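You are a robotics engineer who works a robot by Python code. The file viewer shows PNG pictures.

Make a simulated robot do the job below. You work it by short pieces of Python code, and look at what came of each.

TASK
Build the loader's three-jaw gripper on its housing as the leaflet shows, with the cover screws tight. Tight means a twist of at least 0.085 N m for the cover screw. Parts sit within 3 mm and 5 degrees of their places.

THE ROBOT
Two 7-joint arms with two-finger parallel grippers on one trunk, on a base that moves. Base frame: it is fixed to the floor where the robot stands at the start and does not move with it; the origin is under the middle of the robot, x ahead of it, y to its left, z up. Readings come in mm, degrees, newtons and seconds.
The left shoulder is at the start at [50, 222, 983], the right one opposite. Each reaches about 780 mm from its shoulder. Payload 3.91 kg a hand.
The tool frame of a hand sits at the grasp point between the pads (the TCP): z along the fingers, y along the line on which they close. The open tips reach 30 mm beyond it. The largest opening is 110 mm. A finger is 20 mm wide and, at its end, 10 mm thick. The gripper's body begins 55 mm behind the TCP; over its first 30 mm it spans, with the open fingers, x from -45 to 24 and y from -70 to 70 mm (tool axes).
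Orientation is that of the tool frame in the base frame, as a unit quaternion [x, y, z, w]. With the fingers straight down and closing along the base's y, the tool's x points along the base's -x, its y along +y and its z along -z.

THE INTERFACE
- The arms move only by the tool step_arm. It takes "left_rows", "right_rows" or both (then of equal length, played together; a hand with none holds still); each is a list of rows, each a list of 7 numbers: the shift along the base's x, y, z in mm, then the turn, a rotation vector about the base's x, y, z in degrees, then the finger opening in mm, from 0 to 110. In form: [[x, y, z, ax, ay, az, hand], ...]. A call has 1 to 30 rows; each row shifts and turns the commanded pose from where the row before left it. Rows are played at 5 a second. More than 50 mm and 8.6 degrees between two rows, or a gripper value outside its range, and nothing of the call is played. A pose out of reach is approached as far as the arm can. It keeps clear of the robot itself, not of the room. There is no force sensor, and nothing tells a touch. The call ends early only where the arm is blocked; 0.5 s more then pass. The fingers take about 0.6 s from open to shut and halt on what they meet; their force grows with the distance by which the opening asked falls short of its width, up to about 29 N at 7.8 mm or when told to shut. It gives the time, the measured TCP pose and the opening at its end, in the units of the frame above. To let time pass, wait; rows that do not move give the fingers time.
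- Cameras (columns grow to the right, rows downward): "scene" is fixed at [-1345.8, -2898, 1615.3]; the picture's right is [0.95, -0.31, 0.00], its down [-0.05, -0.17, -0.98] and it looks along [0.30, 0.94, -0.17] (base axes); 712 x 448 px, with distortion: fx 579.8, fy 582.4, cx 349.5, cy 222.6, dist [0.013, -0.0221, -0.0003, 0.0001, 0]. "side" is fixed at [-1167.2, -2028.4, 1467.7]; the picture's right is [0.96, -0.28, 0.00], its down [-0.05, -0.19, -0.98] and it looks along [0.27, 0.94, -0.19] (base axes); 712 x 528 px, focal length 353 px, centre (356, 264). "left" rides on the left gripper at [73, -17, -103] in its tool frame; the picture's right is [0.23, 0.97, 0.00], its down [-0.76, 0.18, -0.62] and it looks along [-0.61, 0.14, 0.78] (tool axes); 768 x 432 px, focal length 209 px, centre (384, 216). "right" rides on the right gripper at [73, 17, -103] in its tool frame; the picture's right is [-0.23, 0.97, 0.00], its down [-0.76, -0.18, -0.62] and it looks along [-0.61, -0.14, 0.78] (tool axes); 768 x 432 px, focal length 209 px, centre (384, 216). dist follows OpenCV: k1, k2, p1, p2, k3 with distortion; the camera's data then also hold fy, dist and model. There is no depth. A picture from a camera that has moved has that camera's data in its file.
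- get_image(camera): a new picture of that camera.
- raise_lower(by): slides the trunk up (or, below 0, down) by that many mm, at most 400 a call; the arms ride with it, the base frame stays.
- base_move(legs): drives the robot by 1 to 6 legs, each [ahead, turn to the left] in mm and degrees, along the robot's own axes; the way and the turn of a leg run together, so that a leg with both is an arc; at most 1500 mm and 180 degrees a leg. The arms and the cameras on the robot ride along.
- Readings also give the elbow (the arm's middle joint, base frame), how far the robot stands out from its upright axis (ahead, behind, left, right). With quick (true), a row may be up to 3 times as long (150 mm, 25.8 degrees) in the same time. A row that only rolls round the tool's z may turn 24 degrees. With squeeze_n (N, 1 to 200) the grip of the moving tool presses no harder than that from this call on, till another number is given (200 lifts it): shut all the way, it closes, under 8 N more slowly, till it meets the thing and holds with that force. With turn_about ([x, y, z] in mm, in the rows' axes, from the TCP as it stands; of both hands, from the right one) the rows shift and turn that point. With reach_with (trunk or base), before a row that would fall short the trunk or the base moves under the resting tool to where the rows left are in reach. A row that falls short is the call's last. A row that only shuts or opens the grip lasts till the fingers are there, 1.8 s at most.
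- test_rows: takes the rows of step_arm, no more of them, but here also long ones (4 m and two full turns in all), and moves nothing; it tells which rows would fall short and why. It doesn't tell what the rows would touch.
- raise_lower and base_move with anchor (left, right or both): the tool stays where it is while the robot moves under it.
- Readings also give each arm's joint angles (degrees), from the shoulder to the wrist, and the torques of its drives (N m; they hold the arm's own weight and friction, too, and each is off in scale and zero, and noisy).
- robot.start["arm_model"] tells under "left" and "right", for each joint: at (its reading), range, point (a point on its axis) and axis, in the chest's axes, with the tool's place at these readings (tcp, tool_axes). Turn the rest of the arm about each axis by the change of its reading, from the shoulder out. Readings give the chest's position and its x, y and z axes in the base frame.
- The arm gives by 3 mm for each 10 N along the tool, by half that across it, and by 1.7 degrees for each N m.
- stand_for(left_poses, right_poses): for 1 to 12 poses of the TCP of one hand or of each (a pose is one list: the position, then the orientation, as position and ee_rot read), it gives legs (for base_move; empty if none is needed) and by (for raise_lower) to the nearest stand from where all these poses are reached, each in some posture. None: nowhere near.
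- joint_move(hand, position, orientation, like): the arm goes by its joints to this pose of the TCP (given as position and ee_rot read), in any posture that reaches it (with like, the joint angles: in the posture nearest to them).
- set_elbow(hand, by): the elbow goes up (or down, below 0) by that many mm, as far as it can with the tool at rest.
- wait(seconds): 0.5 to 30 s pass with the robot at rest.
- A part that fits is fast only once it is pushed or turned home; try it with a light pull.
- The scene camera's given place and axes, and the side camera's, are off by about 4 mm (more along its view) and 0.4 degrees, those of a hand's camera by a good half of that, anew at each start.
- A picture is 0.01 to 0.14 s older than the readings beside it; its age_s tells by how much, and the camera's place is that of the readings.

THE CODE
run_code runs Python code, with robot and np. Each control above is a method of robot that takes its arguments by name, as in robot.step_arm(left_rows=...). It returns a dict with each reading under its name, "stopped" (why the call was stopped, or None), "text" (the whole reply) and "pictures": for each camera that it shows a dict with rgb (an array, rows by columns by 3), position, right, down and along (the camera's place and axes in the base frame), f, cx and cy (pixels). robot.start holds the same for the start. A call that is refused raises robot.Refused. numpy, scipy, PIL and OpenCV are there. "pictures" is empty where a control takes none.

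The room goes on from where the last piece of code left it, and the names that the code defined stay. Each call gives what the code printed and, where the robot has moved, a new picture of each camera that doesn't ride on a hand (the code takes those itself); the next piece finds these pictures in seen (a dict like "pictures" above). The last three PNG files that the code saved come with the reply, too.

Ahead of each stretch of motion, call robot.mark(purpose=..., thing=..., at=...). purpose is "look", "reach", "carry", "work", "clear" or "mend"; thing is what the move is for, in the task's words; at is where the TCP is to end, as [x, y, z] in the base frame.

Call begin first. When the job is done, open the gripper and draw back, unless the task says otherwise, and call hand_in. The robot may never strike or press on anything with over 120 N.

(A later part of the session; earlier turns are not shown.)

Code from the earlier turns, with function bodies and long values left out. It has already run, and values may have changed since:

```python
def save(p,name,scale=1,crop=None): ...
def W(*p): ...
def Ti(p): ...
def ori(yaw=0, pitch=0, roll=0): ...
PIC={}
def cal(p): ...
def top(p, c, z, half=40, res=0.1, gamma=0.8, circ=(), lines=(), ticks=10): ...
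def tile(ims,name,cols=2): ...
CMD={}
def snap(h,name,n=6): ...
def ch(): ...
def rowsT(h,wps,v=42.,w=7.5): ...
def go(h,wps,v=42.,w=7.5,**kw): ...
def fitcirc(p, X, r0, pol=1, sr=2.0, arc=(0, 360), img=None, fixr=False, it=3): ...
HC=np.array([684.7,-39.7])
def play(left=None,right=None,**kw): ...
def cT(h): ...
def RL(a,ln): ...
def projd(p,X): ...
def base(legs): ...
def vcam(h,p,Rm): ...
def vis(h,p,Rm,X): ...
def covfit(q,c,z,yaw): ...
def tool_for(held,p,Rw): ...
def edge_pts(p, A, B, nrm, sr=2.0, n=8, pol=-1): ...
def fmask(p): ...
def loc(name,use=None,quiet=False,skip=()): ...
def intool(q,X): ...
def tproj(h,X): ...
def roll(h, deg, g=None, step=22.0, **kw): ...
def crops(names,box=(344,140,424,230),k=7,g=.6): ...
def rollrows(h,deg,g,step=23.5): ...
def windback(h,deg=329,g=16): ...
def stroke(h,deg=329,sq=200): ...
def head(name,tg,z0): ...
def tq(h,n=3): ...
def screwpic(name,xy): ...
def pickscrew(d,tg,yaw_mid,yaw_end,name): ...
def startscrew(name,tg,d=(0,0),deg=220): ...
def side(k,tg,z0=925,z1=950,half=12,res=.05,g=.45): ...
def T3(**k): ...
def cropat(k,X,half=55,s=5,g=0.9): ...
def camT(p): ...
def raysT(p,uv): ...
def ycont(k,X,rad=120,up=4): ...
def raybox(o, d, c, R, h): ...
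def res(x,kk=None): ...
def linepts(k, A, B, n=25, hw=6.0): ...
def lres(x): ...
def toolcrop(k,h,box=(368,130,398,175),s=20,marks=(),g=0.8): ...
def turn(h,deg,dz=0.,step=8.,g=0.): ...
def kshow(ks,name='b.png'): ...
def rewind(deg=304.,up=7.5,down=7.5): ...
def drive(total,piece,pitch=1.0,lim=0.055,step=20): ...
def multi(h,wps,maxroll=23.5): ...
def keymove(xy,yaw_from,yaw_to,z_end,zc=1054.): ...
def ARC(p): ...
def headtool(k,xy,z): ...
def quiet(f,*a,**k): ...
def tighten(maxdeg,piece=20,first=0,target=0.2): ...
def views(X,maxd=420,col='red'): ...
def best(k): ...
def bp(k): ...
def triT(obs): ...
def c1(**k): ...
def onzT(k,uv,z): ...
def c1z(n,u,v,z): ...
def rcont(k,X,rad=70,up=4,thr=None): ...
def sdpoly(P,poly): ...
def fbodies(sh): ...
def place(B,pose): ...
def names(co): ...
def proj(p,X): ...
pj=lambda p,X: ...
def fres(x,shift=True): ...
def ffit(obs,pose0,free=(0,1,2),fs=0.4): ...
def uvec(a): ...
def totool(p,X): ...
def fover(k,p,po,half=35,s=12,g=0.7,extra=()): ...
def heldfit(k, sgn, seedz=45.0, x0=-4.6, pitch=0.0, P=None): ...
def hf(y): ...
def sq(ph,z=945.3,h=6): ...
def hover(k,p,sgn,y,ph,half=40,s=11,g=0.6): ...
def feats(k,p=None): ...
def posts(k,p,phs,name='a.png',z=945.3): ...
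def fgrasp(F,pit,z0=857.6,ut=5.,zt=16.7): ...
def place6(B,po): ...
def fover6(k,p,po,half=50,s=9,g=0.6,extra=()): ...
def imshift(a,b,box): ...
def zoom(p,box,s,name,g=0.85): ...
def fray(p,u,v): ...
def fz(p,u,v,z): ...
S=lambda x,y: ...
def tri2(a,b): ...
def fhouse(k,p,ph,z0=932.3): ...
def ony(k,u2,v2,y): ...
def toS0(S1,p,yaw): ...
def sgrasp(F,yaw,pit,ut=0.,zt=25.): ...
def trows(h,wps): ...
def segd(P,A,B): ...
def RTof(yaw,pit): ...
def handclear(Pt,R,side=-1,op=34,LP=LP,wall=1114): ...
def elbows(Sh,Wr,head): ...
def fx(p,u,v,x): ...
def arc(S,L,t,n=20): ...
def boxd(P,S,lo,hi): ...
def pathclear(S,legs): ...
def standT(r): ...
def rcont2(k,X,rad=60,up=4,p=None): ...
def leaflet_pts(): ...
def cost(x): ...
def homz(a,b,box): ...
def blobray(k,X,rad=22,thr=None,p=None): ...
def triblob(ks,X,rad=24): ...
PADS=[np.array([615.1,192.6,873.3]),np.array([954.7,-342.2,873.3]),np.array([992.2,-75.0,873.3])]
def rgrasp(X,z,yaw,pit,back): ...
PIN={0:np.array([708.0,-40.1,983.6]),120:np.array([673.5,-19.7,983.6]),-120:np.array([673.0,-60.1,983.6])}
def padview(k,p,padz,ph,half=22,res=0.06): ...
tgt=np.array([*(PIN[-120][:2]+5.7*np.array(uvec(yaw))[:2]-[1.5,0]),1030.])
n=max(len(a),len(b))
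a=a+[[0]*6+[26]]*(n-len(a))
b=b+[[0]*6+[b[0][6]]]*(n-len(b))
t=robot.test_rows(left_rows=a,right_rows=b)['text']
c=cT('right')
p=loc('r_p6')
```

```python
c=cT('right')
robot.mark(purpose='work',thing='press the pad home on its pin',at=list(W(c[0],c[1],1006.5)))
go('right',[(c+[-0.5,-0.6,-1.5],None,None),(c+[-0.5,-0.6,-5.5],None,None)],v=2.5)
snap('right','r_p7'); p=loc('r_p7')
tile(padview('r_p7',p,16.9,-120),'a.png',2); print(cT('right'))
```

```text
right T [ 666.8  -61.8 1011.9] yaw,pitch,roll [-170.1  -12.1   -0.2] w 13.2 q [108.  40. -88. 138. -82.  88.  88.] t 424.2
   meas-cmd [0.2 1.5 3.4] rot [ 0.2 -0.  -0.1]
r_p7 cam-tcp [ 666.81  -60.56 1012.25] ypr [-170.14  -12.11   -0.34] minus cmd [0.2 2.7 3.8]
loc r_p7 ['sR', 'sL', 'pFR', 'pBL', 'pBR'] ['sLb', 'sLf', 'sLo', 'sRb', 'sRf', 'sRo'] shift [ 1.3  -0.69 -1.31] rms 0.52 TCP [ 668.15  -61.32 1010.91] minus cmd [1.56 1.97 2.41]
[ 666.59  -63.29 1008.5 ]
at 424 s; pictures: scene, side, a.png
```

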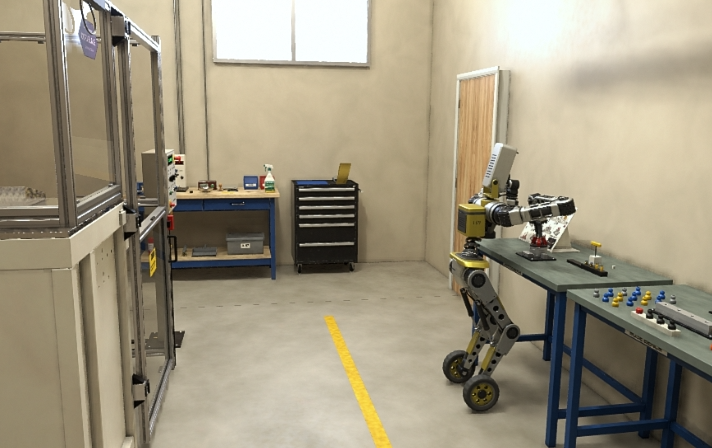

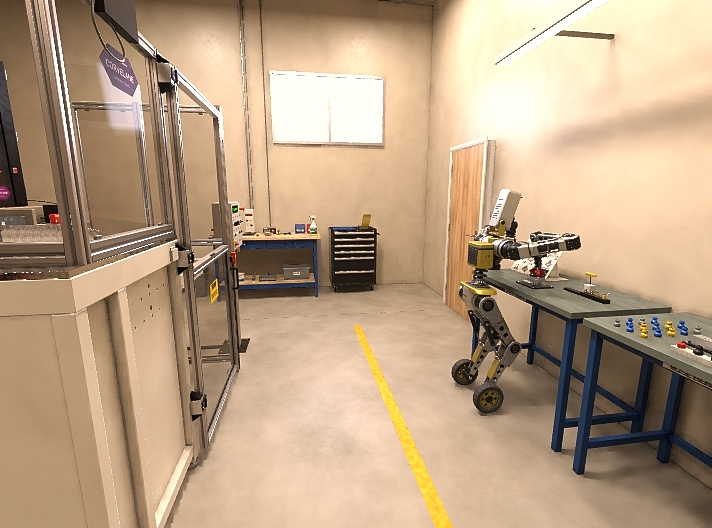

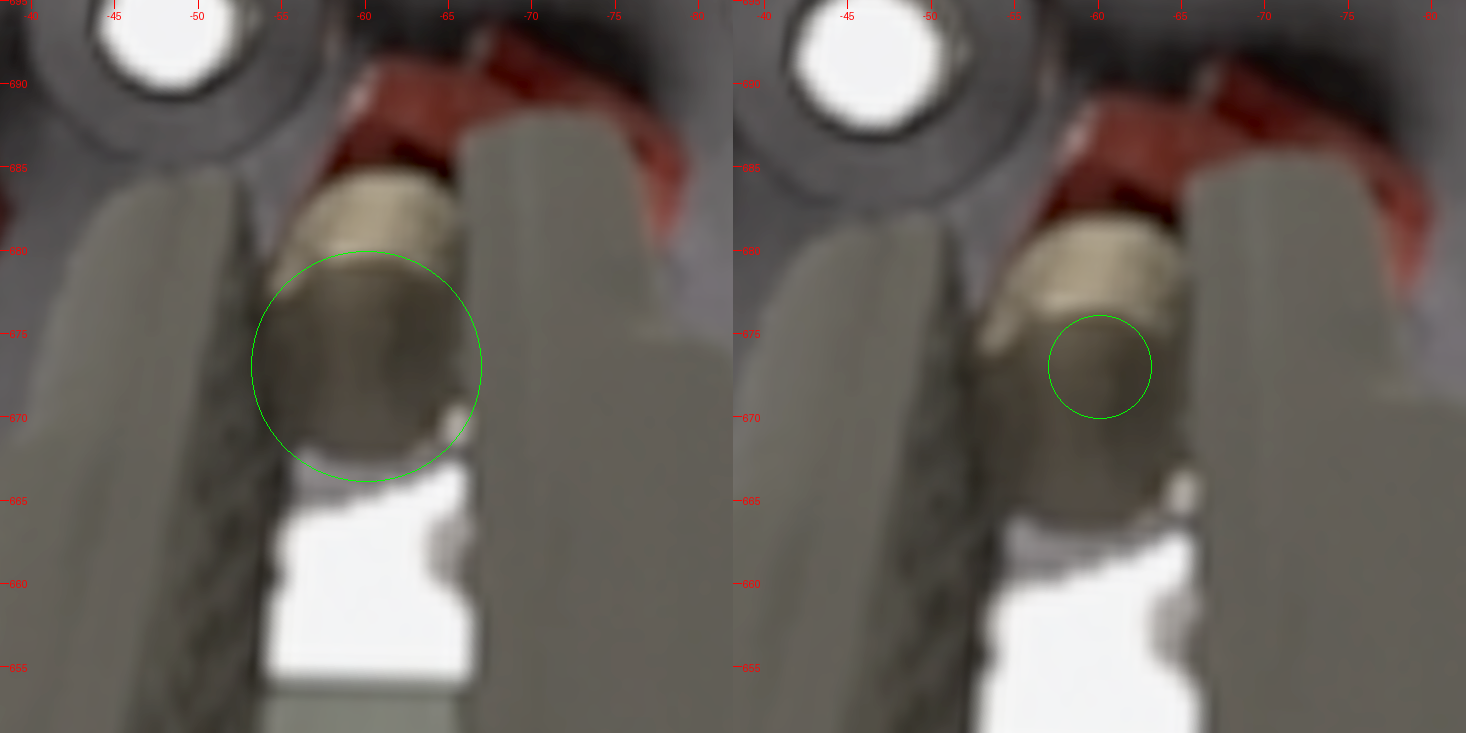

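```python
c=cT('right')
go('right',[([c[0]+0.2,c[1]+0.2,1001.0],None,None)],v=2.5)
snap('right','r_p8'); p=loc('r_p8')
tile(padview('r_p8',p,16.9,-120),'a.png',2); print(cT('right'))
```

```text
right T [ 666.6  -60.9 1006. ] yaw,pitch,roll [-170.1  -12.2   -0.2] w 13.2 q [108.  39. -89. 138. -84.  88.  88.] t 425.3
   meas-cmd [-0.2  2.2  5. ] rot [ 0.2 -0.1 -0.1]
r_p8 cam-tcp [ 665.67  -60.72 1005.9 ] ypr [-170.33  -12.15   -0.29] minus cmd [-1.1  2.4  4.9]
loc r_p8 ['sR', 'sL', 'pFL', 'pFR', 'pBL', 'pBR'] ['sLb', 'sLf', 'sLo', 'sRb', 'sRf', 'sRo'] shift [ 2.56 -0.13 -0.14] rms 0.76 TCP [ 668.28  -60.98 1005.73] minus cmd [1.49 2.11 4.73]
[ 666.79  -63.09 1001.  ]
at 425 s; pictures: scene, side, a.png
```

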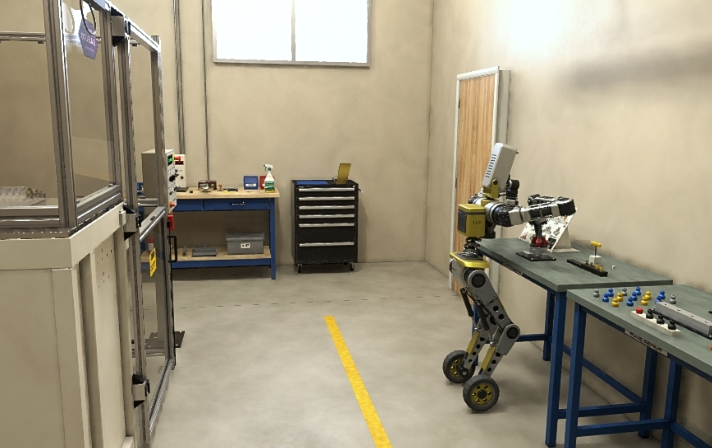

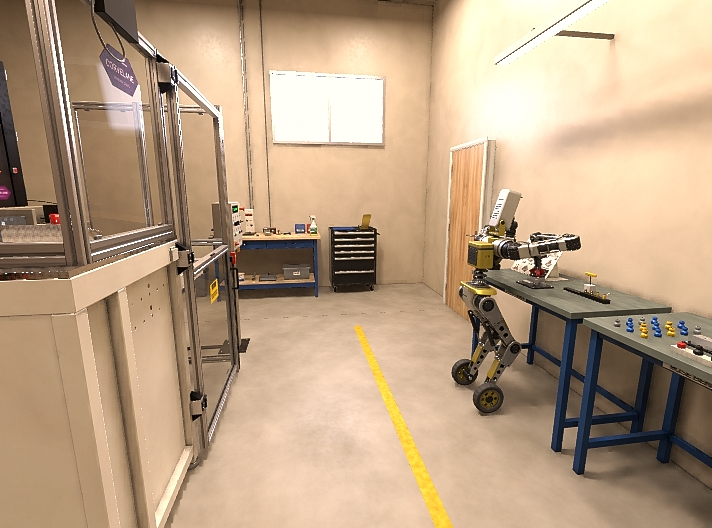

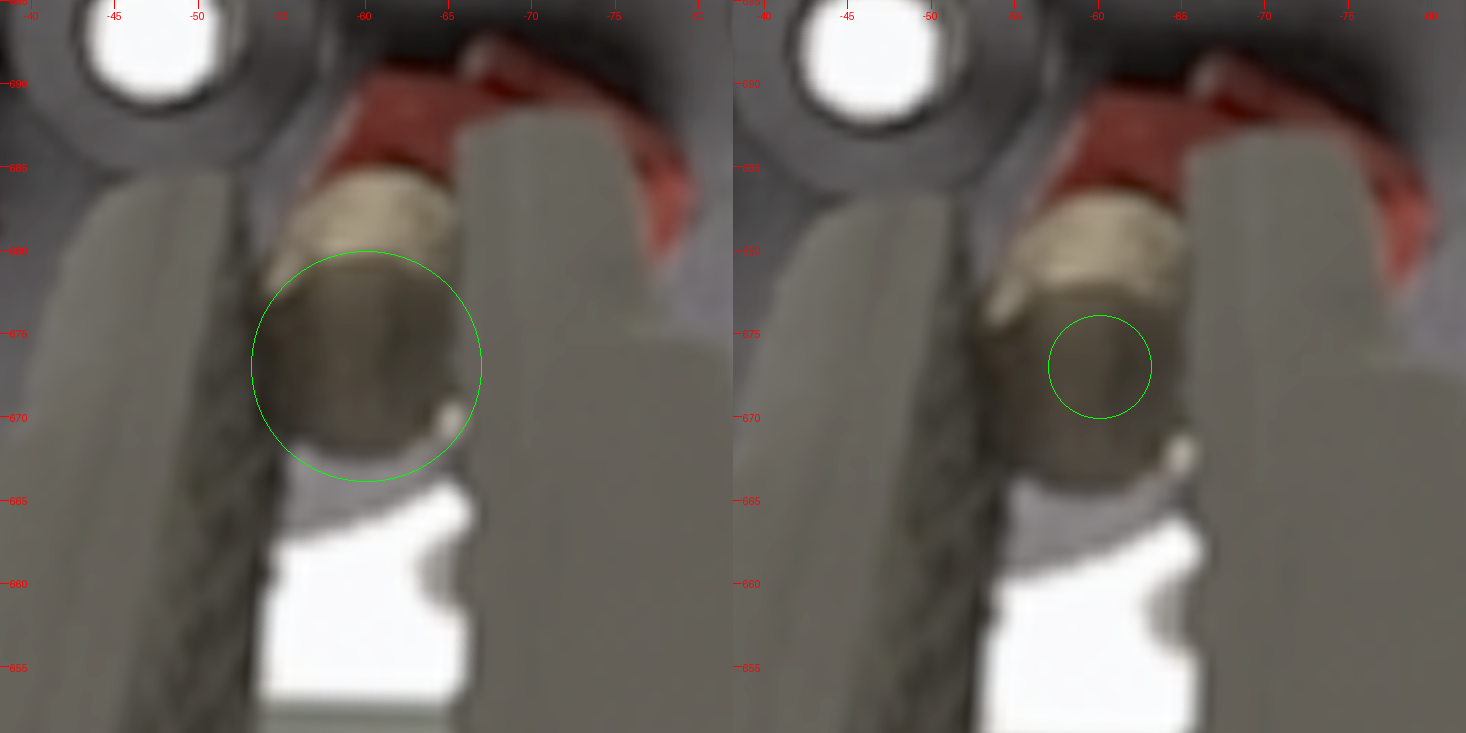

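```python
c=cT('right')
robot.mark(purpose='work',thing='light pull on the pad',at=list(W(c[0],c[1],1009)))
go('right',[([c[0],c[1],1009.2],None,None)],v=4.5)
snap('right','r_p9'); p=loc('r_p9')
tile([cropat(k,PIN[-120],30,12) for k in('r_p8','r_p9')],'a.png',2)
print(PADS)
```

```text
right T [ 666.   -62.2 1007.7] yaw,pitch,roll [-170.   -11.6   -0.1] w 13.2 q [108.  39. -88. 138. -83.  88.  88.] t 426.1
   meas-cmd [-0.8  0.9 -1.5] rot [0.  0.4 0. ]
r_p9 cam-tcp [ 667.04  -60.68 1007.29] ypr [-170.17  -11.65   -0.15] minus cmd [ 0.3  2.4 -1.9]
loc r_p9 ['sR', 'sL', 'pFL', 'pFR', 'pBL', 'pBR'] ['sLb', 'sLf', 'sLo', 'sRb', 'sRf', 'sRo'] shift [ 0.83 -0.44 -0.83] rms 0.55 TCP [ 667.95  -61.23 1006.42] minus cmd [ 1.17  1.86 -2.78]
[array([615.1, 192.6, 873.3]), array([ 954.7, -342.2,  873.3]), array([992.2, -75. , 873.3])]
at 426 s; pictures: scene, side, a.png
```

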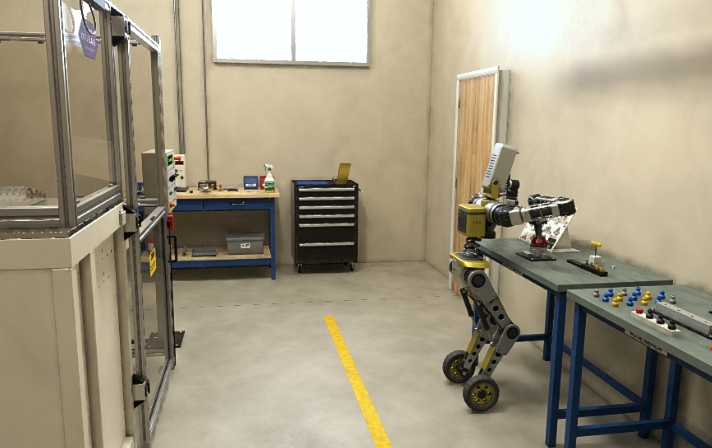

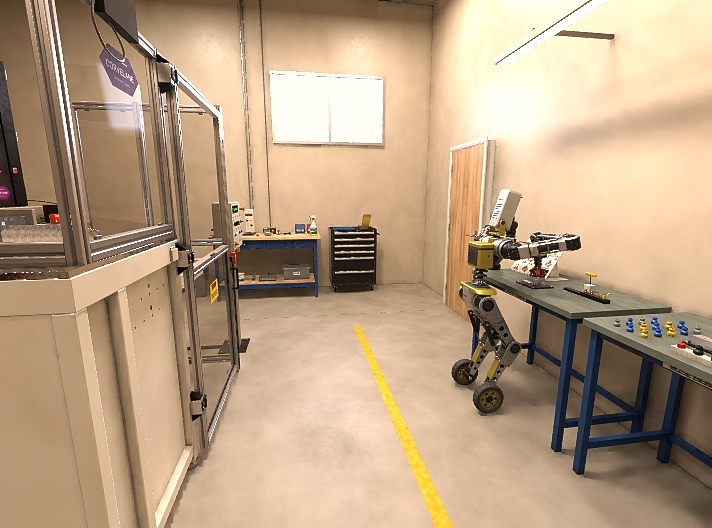

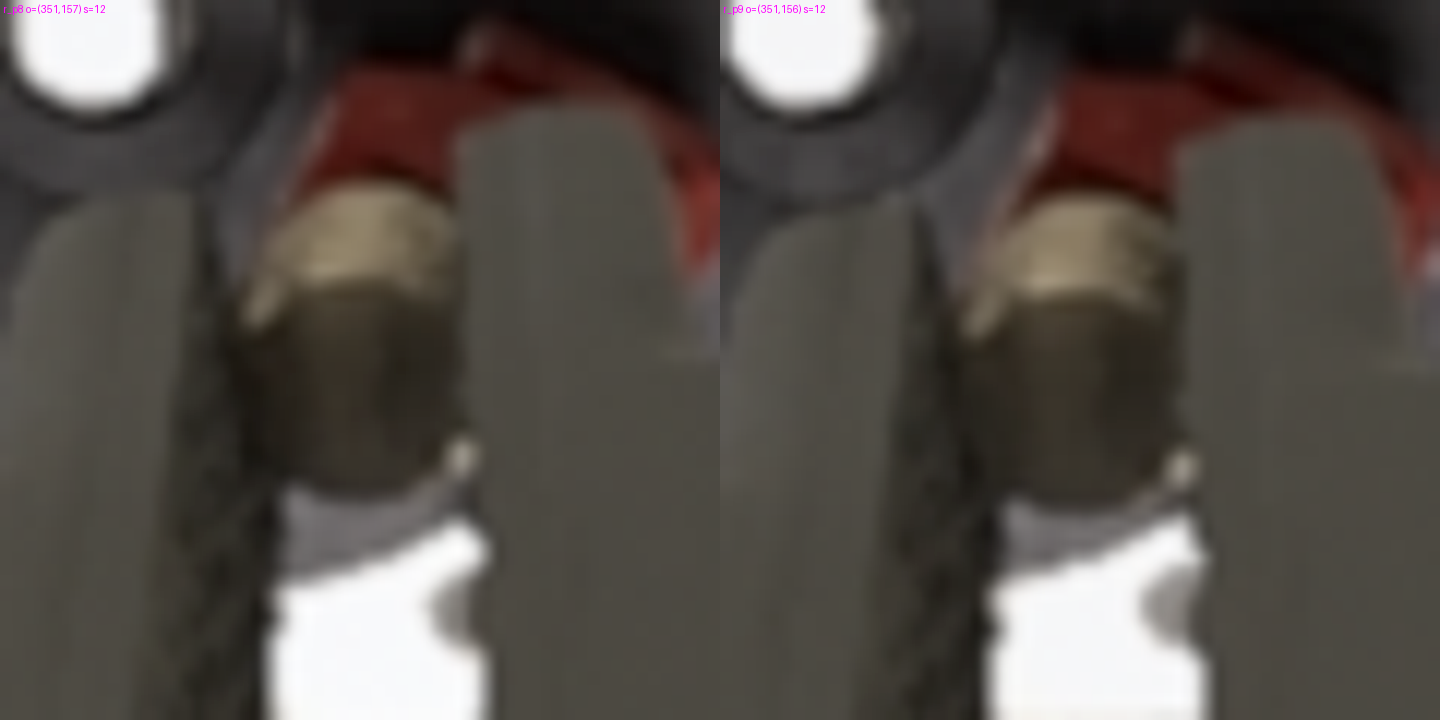

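```python
c=cT('right'); yaw=-152
G=rgrasp(PADS[1],867.6,yaw,-12,24.4); print(G)
wps=[([c[0],c[1],1045],None,26),([870,-345,1035],ori(yaw,-12),29),(G+[-12,-4,75],None,29),(G+[0,0,42],None,29)]
t=trows('right',wps); print(t)
if 'every row' in t:
    robot.mark(purpose='clear',thing='pad',at=list(W(c[0],c[1],1045)))
    play(right=[[0,0,-1,0,0,0,26]])
    go('right',wps[:1],v=20)
    snap('right','r_p10'); p=loc('r_p10')
    tile([cropat('r_p10',PIN[-120],45,8),top(p,HC[:2],990,half=50,res=0.14,ticks=10)],'a.png',2)
    robot.mark(purpose='reach',thing='third pad',at=list(W(*G)))
    go('right',wps[1:])
    snap('right','r_p11'); save(PIC['r_p11'],'b.png',2)
```

```text
[ 950.22 -344.58  891.47]
every row is in reach
right T [ 666.8  -61.3 1008.4] yaw,pitch,roll [-170.1  -12.1   -0.1] w 26.1 q [108.  39. -88. 138. -83.  88.  88.] t 427.1
   meas-cmd [0.  1.8 0.2] rot [ 0.1 -0.  -0.1]
right T [ 666.6  -60.7 1045.7] yaw,pitch,roll [-170.1  -12.1   -0.1] w 26.1 q [113.  40. -85. 135. -76.  90.  86.] t 428.1
   meas-cmd [-0.2  2.4  0.7] rot [ 0.1 -0.  -0.1]
r_p10 cam-tcp [ 666.61  -61.02 1045.63] ypr [-170.22  -11.96   -0.18] minus cmd [-0.2  2.1  0.6]
loc r_p10 ['fR', 'sR', 'sL', 'pFL', 'pFR', 'pBL', 'pBR'] ['sLb', 'sLf', 'sLo', 'sRb', 'sRf', 'sRo'] shift [ 1.07 -0.38 -1.02] rms 0.57 TCP [ 667.74  -61.51 1044.57] minus cmd [ 0.96  1.58 -0.43]
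right T [ 950.9 -343.4  932.6] yaw,pitch,roll [-152.1  -11.9   -0.2] w 29.0 q [ 89.  48. -90.  59. -86.  78. -18.] t 431.1
   meas-cmd [ 0.6  1.2 -0.9] rot [ 0.1  0.1 -0.1]
r_p11 cam-tcp [ 948.66 -343.27  933.4 ] ypr [-152.26  -11.88   -0.17] minus cmd [-1.6  1.3 -0.1]
at 431 s; pictures: scene, side, a.png, b.png
```

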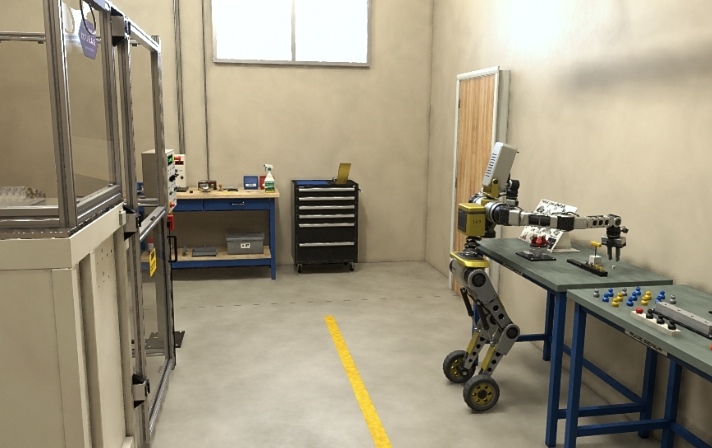

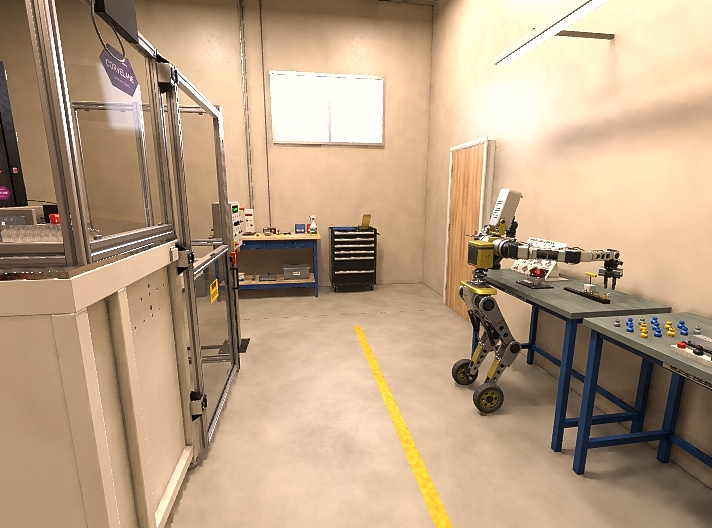

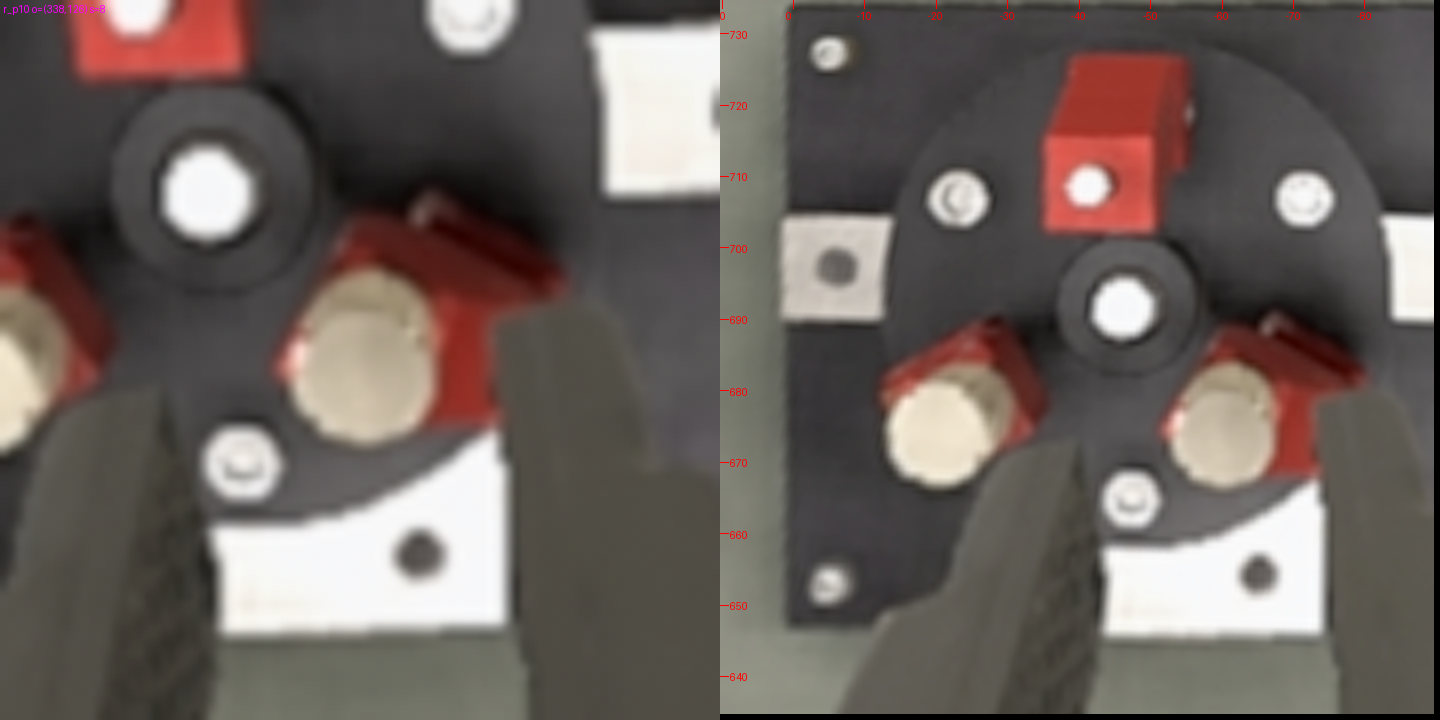

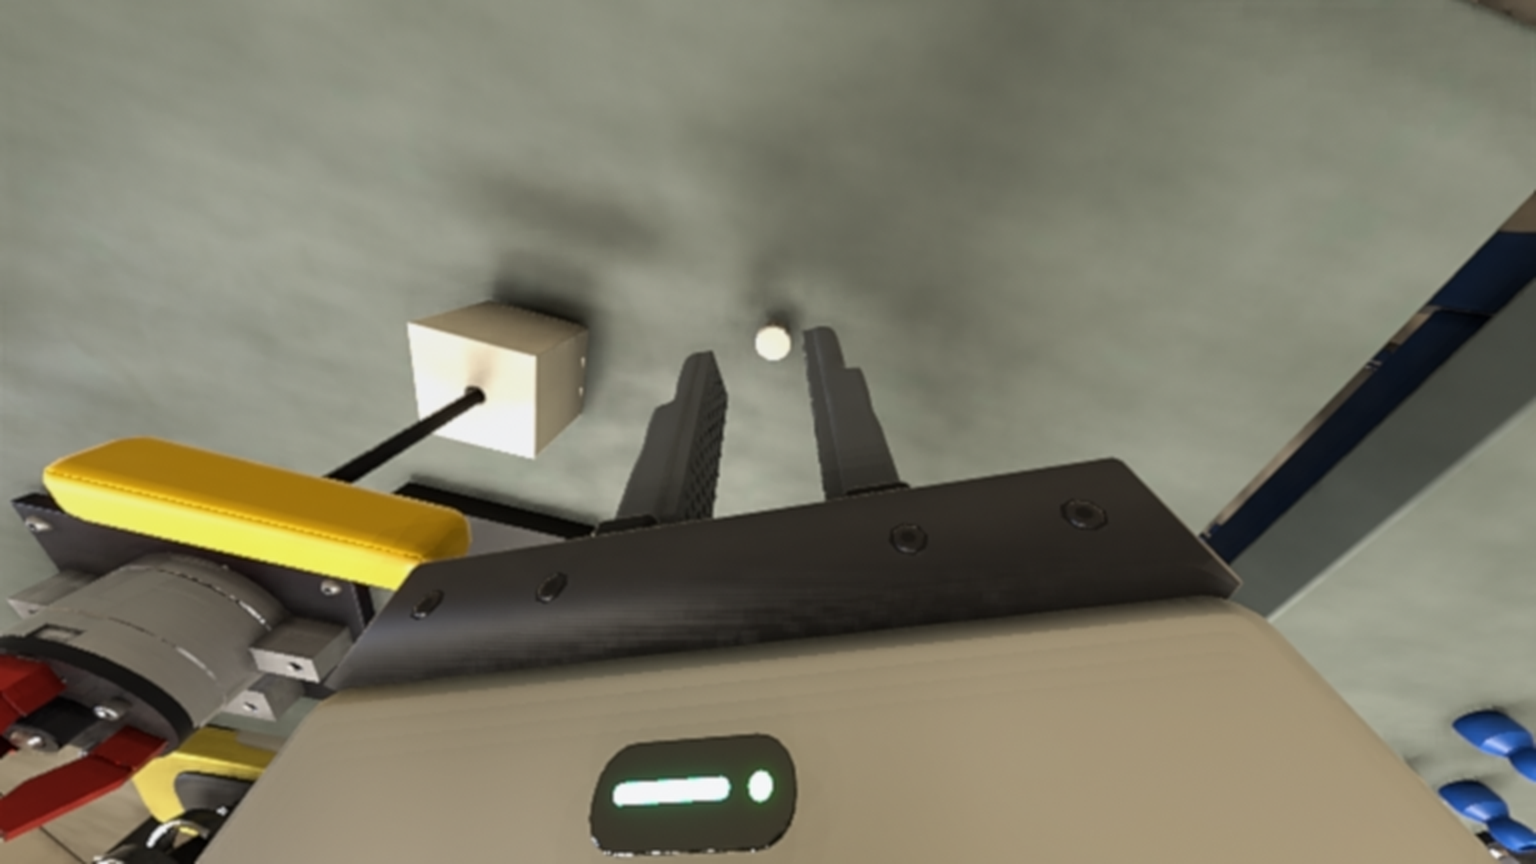

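```python
p=cal('r_p11')
f=fitcirc(p,PADS[1],6.9,pol=-1,sr=4); print(f)
if f: f=fitcirc(p,f[0],6.9,pol=-1,sr=1.5); print(f)
print(Ti(p['Pt']), Ti(p['position']))
for uv in[(467/2,520/2),(470/2,548/2),(400/2,588/2),(45/2,468/2),(150/2,438/2)]:
    print(uv,[np.round(onzT('r_p11',uv,z),1) for z in(979,968)])
top(p,PADS[1][:2],873.3,half=25,res=0.07,ticks=5).save('a.png')
```

```text
(array([ 953.55, -342.58,  873.3 ]), np.float64(7.0971027155501325), 0.9791666666666666, 81.937594186083)
(array([ 953.55, -342.59,  873.3 ]), np.float64(7.085976507942598), 0.9583333333333334, 82.20939841371853)
[ 948.66 -343.27  933.4 ] [ 999.43 -336.6  1042.04]
(233.5, 260.0) [array([ 931.8, -289.9,  979. ]), array([ 919.9, -281.7,  968. ])]
(235.0, 274.0) [array([ 924.2, -290. ,  979. ]), array([ 911. , -281.9,  968. ])]
(200.0, 294.0) [array([ 906.9, -273.8,  979. ]), array([ 890.6, -262.8,  968. ])]
(22.5, 234.0) [array([ 919.9, -208.4,  979. ]), array([ 906., -186.,  968.])]
(75.0, 219.0) [array([ 934. , -232.7,  979. ]), array([ 922.6, -214.5,  968. ])]
at 431 s; pictures: a.png
```

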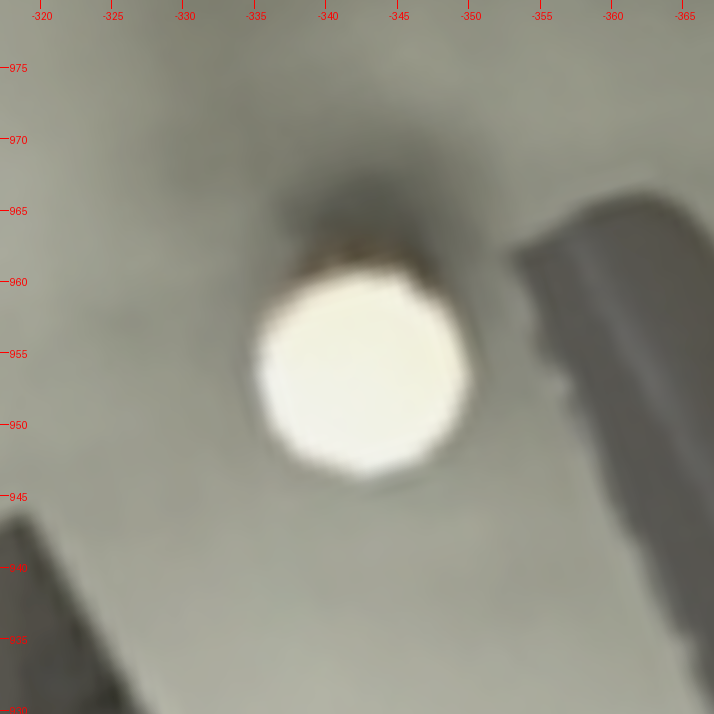

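```python
p=cal('r_p11'); Rt=np.array(p['Rt']); Pt=np.array(p['Pt'])
for uv in[(415,565),(1112,458),(330,685),(1238,582),(330,697),(200,862),(1265,615),(1490,862)]:
    d=np.array(p['along'])+np.array(p['right'])*(uv[0]/2-p['cx'])/p['f']+np.array(p['down'])*(uv[1]/2-p['cy'])/p['f']
    o=Rt.T@(np.array(p['position'])-Pt); d=Rt.T@d
    print(uv,[np.round(o+d*(x-o[0])/d[0],1) for x in(24,30)])
```

```text
(415, 565) [array([ 24. , -52.5, -56.6]), array([ 30. , -43.3, -61.9])]
(1112, 458) [array([ 24. ,  52.7, -56.5]), array([ 30. ,  48. , -61.8])]
(330, 685) [array([ 24. , -51.5, -74.7]), array([ 30. , -42.4, -77.6])]
(1238, 582) [array([ 24. ,  53.3, -74.3]), array([ 30. ,  48.5, -77.2])]
(330, 697) [array([ 24. , -50. , -76.2]), array([ 30. , -41.1, -78.9])]
(200, 862) [array([ 24. , -51.3, -90.8]), array([ 30. , -42.2, -91.6])]
(1265, 615) [array([ 24. ,  52.9, -77.5]), array([ 30. ,  48.2, -80. ])]
(1490, 862) [array([ 24. ,  52.3, -93. ]), array([ 30. ,  47.7, -93.5])]
at 431 s; pictures: none, as the robot has not moved
```

```python
c=cT('right'); G=np.array([c[0]+0.3,c[1]-1.7,891.3])
robot.mark(purpose='reach',thing='third pad',at=list(W(*G)))
go('right',[(G+[0,0,20],None,26),(G,None,24)],v=14)
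snap('right','r_p12'); p=cal('r_p12')
f=fitcirc(p,np.array([953.5,-342.6,873.3]),6.9,pol=-1,sr=3); print(f)
t=Ti(p['Pt']); d=(f[0]-t)[:2]; u=np.array(uvec(-152))[:2]; print('pad-TCP along camera side',-d@u,'lateral',d@[-u[1],u[0]],'height from radius', f[1])
top(p,PADS[1][:2],873.3,half=25,res=0.07,ticks=5).save('a.png'); save(PIC['r_p12'],'b.png',2)
```

```text
right T [ 950.6 -346.1  892.3] yaw,pitch,roll [-152.2  -12.    -0.1] w 23.8 q [ 85.  48. -90.  58. -87.  73. -19.] t 432.7
   meas-cmd [0.1 0.2 1. ] rot [ 0.1  0.  -0.2]
r_p12 cam-tcp [ 949.33 -343.95  891.42] ypr [-152.26  -11.95   -0.09] minus cmd [-1.2  2.3  0.1]
(array([ 954.08, -341.3 ,  873.3 ]), np.float64(6.647910293073126), 0.47916666666666663, 44.13829183583849)
pad-TCP along camera side 5.430923692459792 lateral -0.11619745895977746 height from radius 6.647910293073126
at 433 s; pictures: scene, side, a.png, b.png
```

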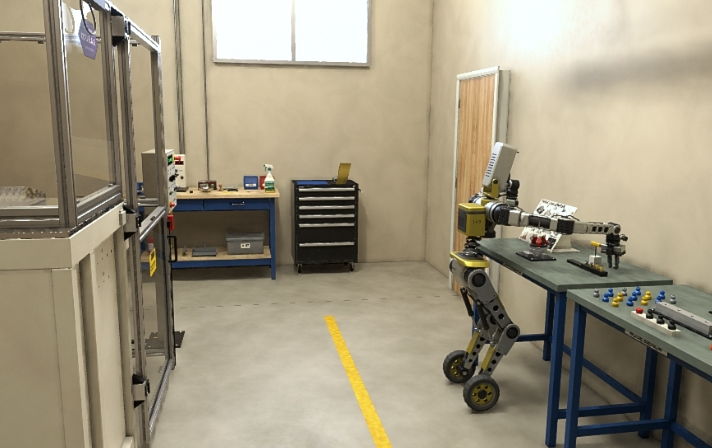

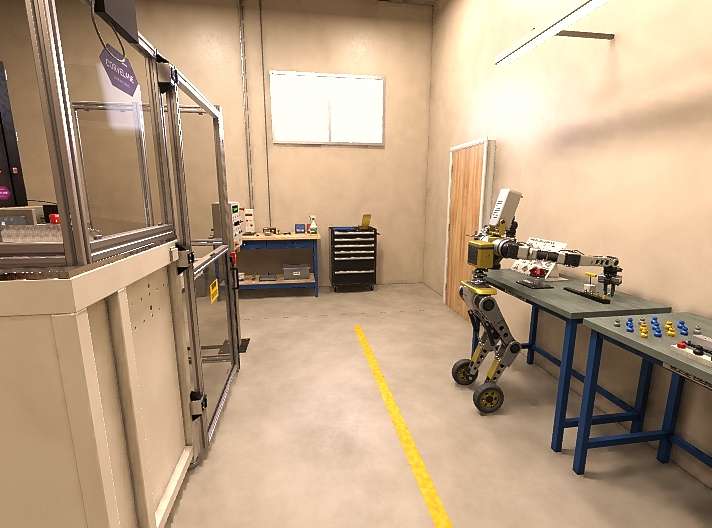

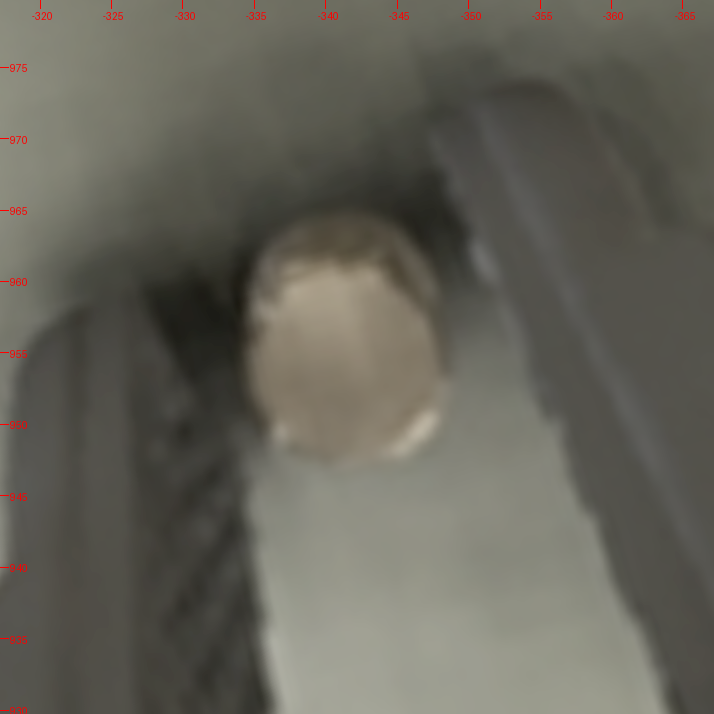

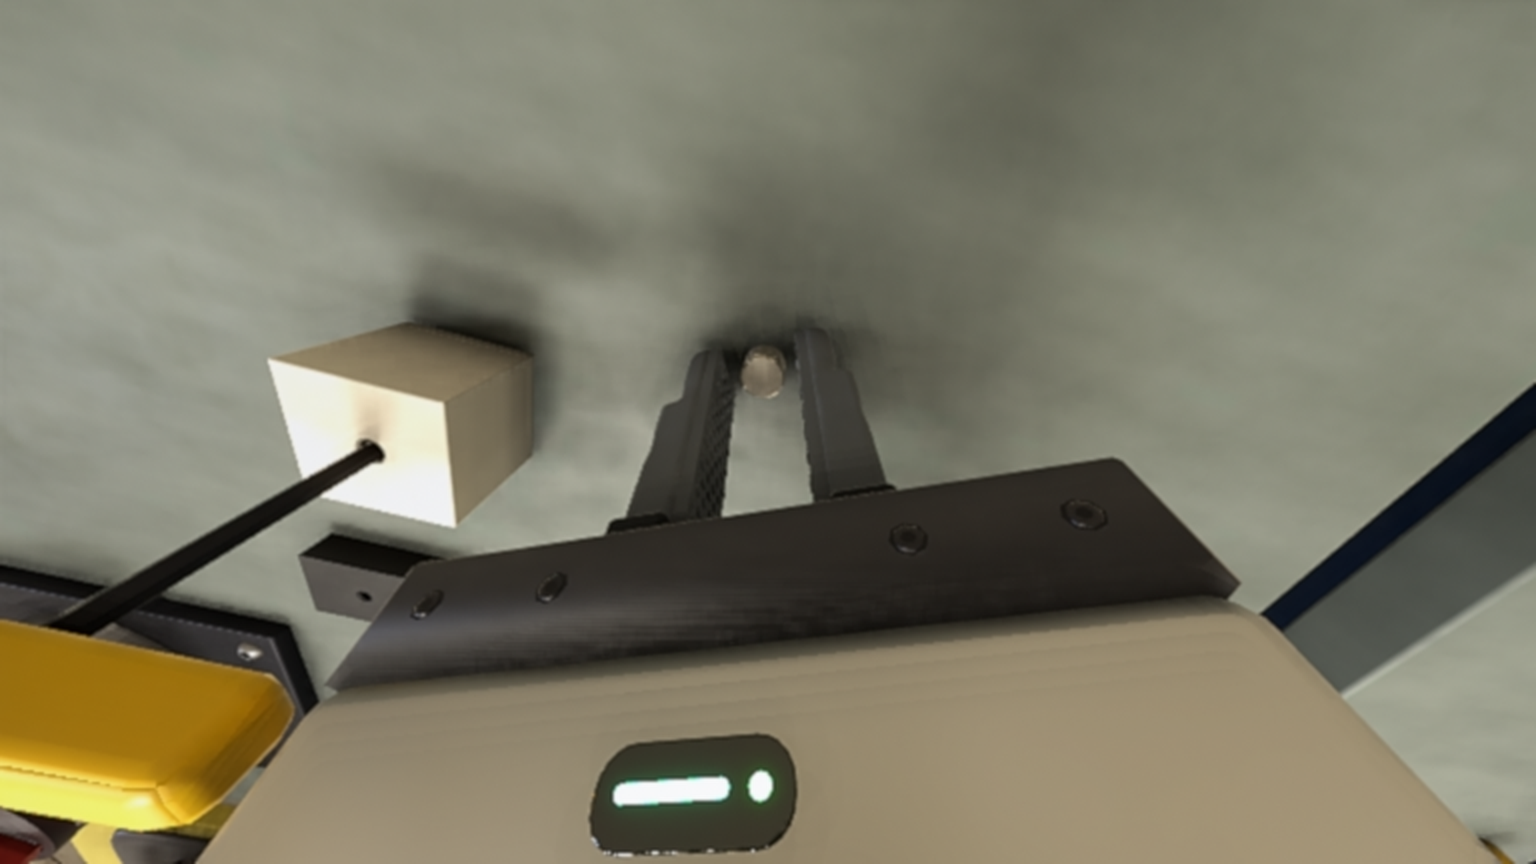

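```python
play(right=[[0]*6+[0]],squeeze_n=10)
play(right=[[0]*6+[0]],squeeze_n=200)
snap('right','r_p13')
c=cT('right')
robot.mark(purpose='carry',thing='third pad to the finger pin',at=list(W(701.6,-42.4,1031)))
go('right',[(c+[-3,-3,50],None,None),([900,-350,1035],ori(-158,-12),None)])
snap('right','r_p14'); save(PIC['r_p14'],'b.png',2)
tile([toolcrop(k,'right',box=(358,160,408,210),s=12) for k in ('r_p12','r_p13','r_p14','r_p5')],'a.png',2)
```

```text
right T [ 950.5 -346.2  892.3] yaw,pitch,roll [-152.2  -12.    -0.1] w 13.3 q [ 85.  48. -90.  58. -87.  73. -19.] t 433.9
   meas-cmd [-0.   0.1  1. ] rot [ 0.1  0.  -0.2]
right T [ 950.5 -346.2  892.3] yaw,pitch,roll [-152.2  -12.    -0.1] w 12.9 q [ 85.  48. -90.  58. -87.  73. -19.] t 434.4
   meas-cmd [-0.   0.1  1. ] rot [ 0.1  0.  -0.2]
r_p13 cam-tcp [ 949.26 -344.06  891.41] ypr [-152.27  -11.95   -0.09] minus cmd [-1.3  2.2  0.1]
right T [ 899.1 -349.6 1036.5] yaw,pitch,roll [-158.1  -11.8   -0.2] w 12.9 q [100.  58. -86.  74. -87.  92.  -6.] t 435.9
   meas-cmd [-0.9  0.4  1.5] rot [ 0.2  0.2 -0. ]
r_p14 cam-tcp [ 898.91 -349.07 1036.02] ypr [-158.14  -11.73   -0.13] minus cmd [-1.1  0.9  1. ]
at 436 s; pictures: scene, side, b.png, a.png
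```

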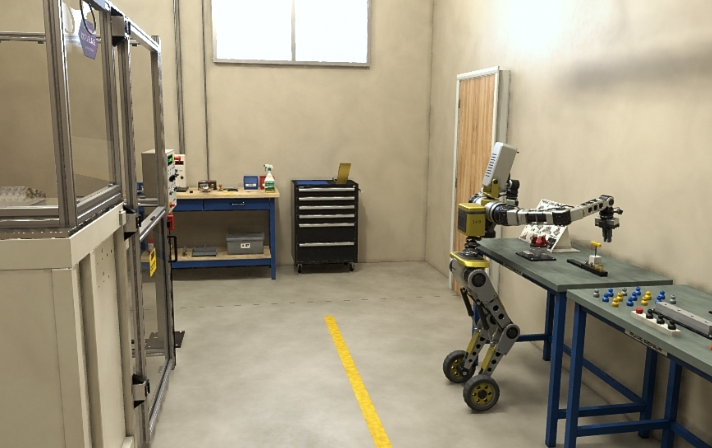

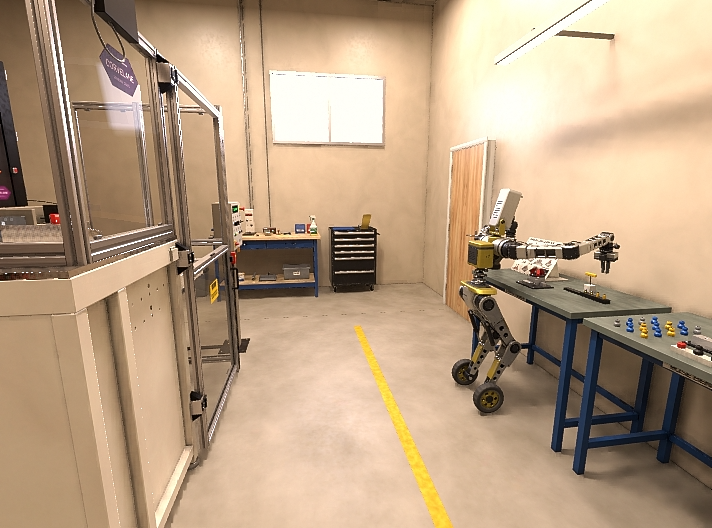

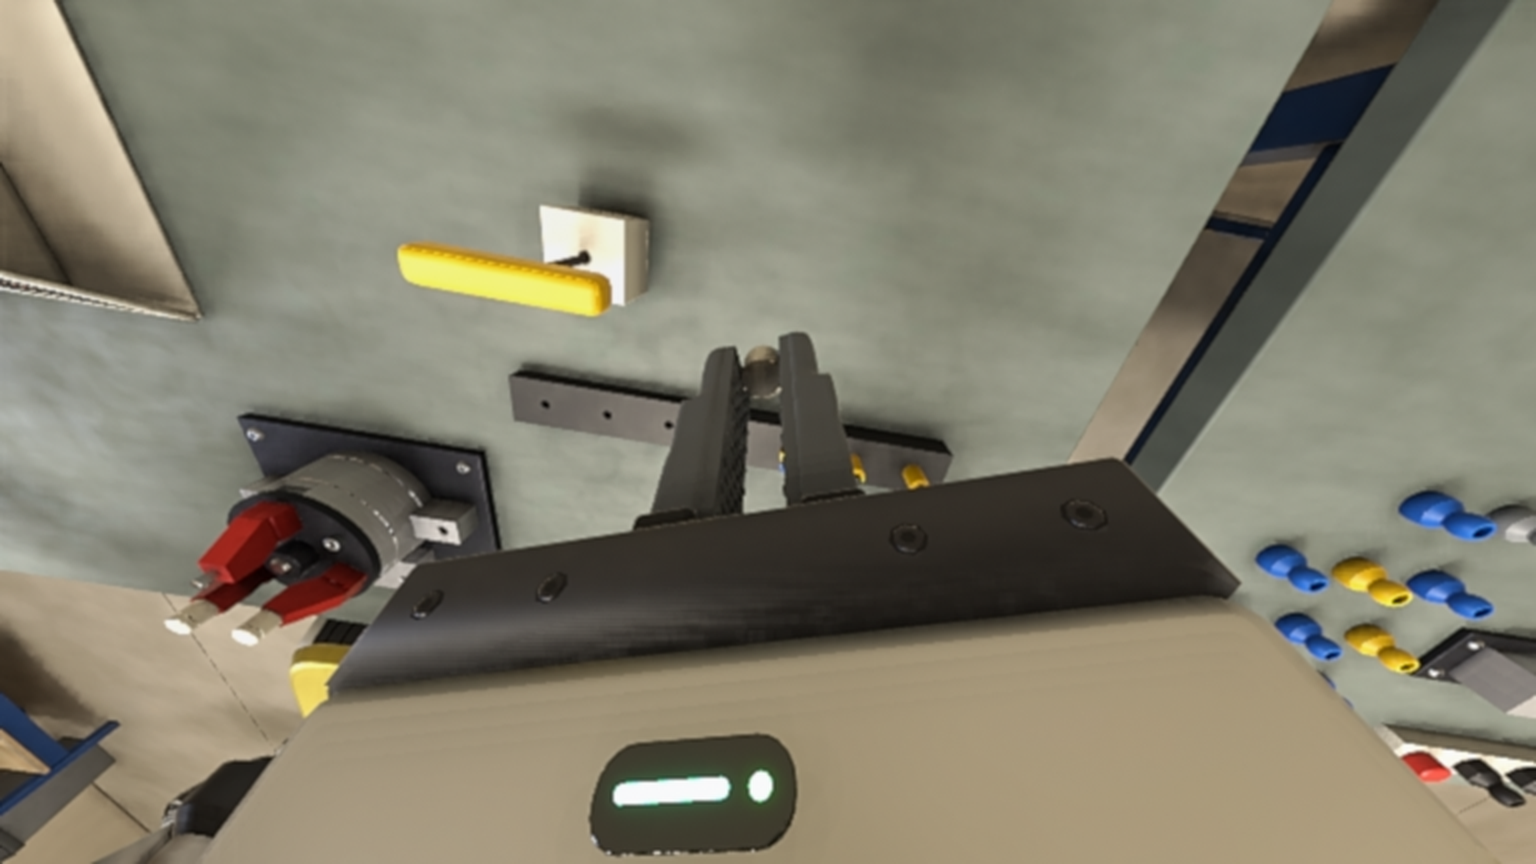

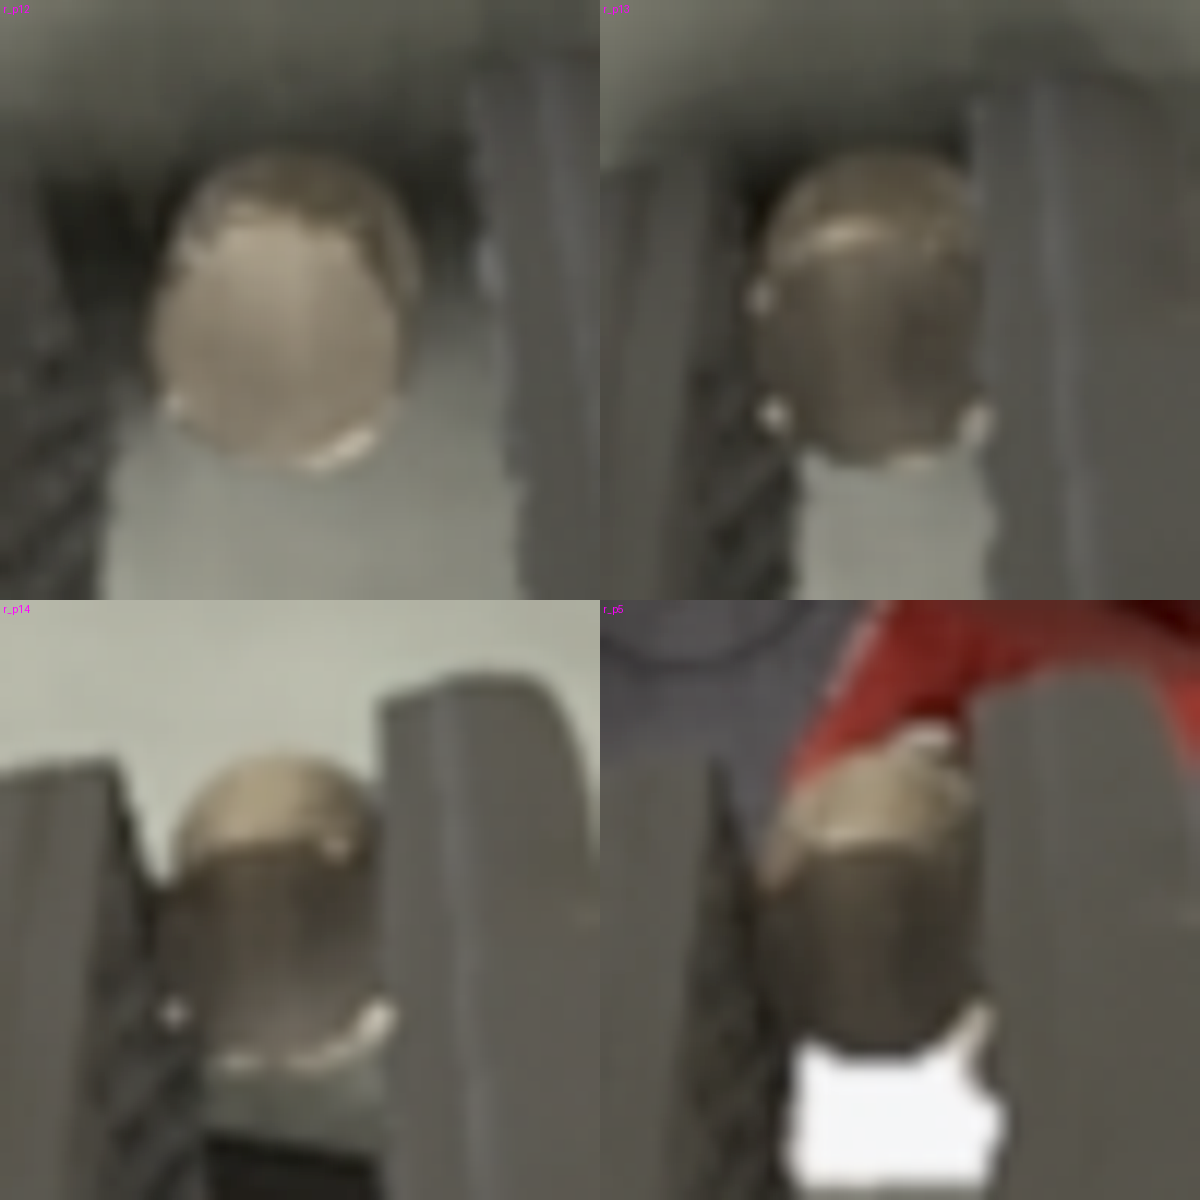

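```python
go('right',[([730,-75,1040],ori(-172,-12),None),([702,-42.8,1031],None,None)])
snap('right','r_p15'); p=loc('r_p15')
tile(padview('r_p15',p,17.2,0),'a.png',2); print(cT('right'))
```

```text
right T [ 702.6  -41.9 1030.3] yaw,pitch,roll [-172.3  -11.9    0.1] w 12.9 q [108.  34. -86. 128. -82.  91.  85.] t 438.5
   meas-cmd [ 0.6  0.9 -0.7] rot [-0.1  0.  -0.3]
r_p15 cam-tcp [ 702.1   -38.76 1031.09] ypr [-172.4   -11.99   -0.12] minus cmd [0.1 4.  0.1]
loc r_p15 ['sR', 'sL', 'pFR', 'pBL', 'pBR'] ['sLb', 'sLf', 'sLo', 'sRb', 'sRf', 'sRo'] shift [ 0.94 -2.95 -0.38] rms 0.54 TCP [ 703.07  -41.78 1030.69] minus cmd [ 1.07  1.02 -0.31]
[ 702.   -42.8 1031. ]
at 438 s; pictures: scene, side, a.png
```

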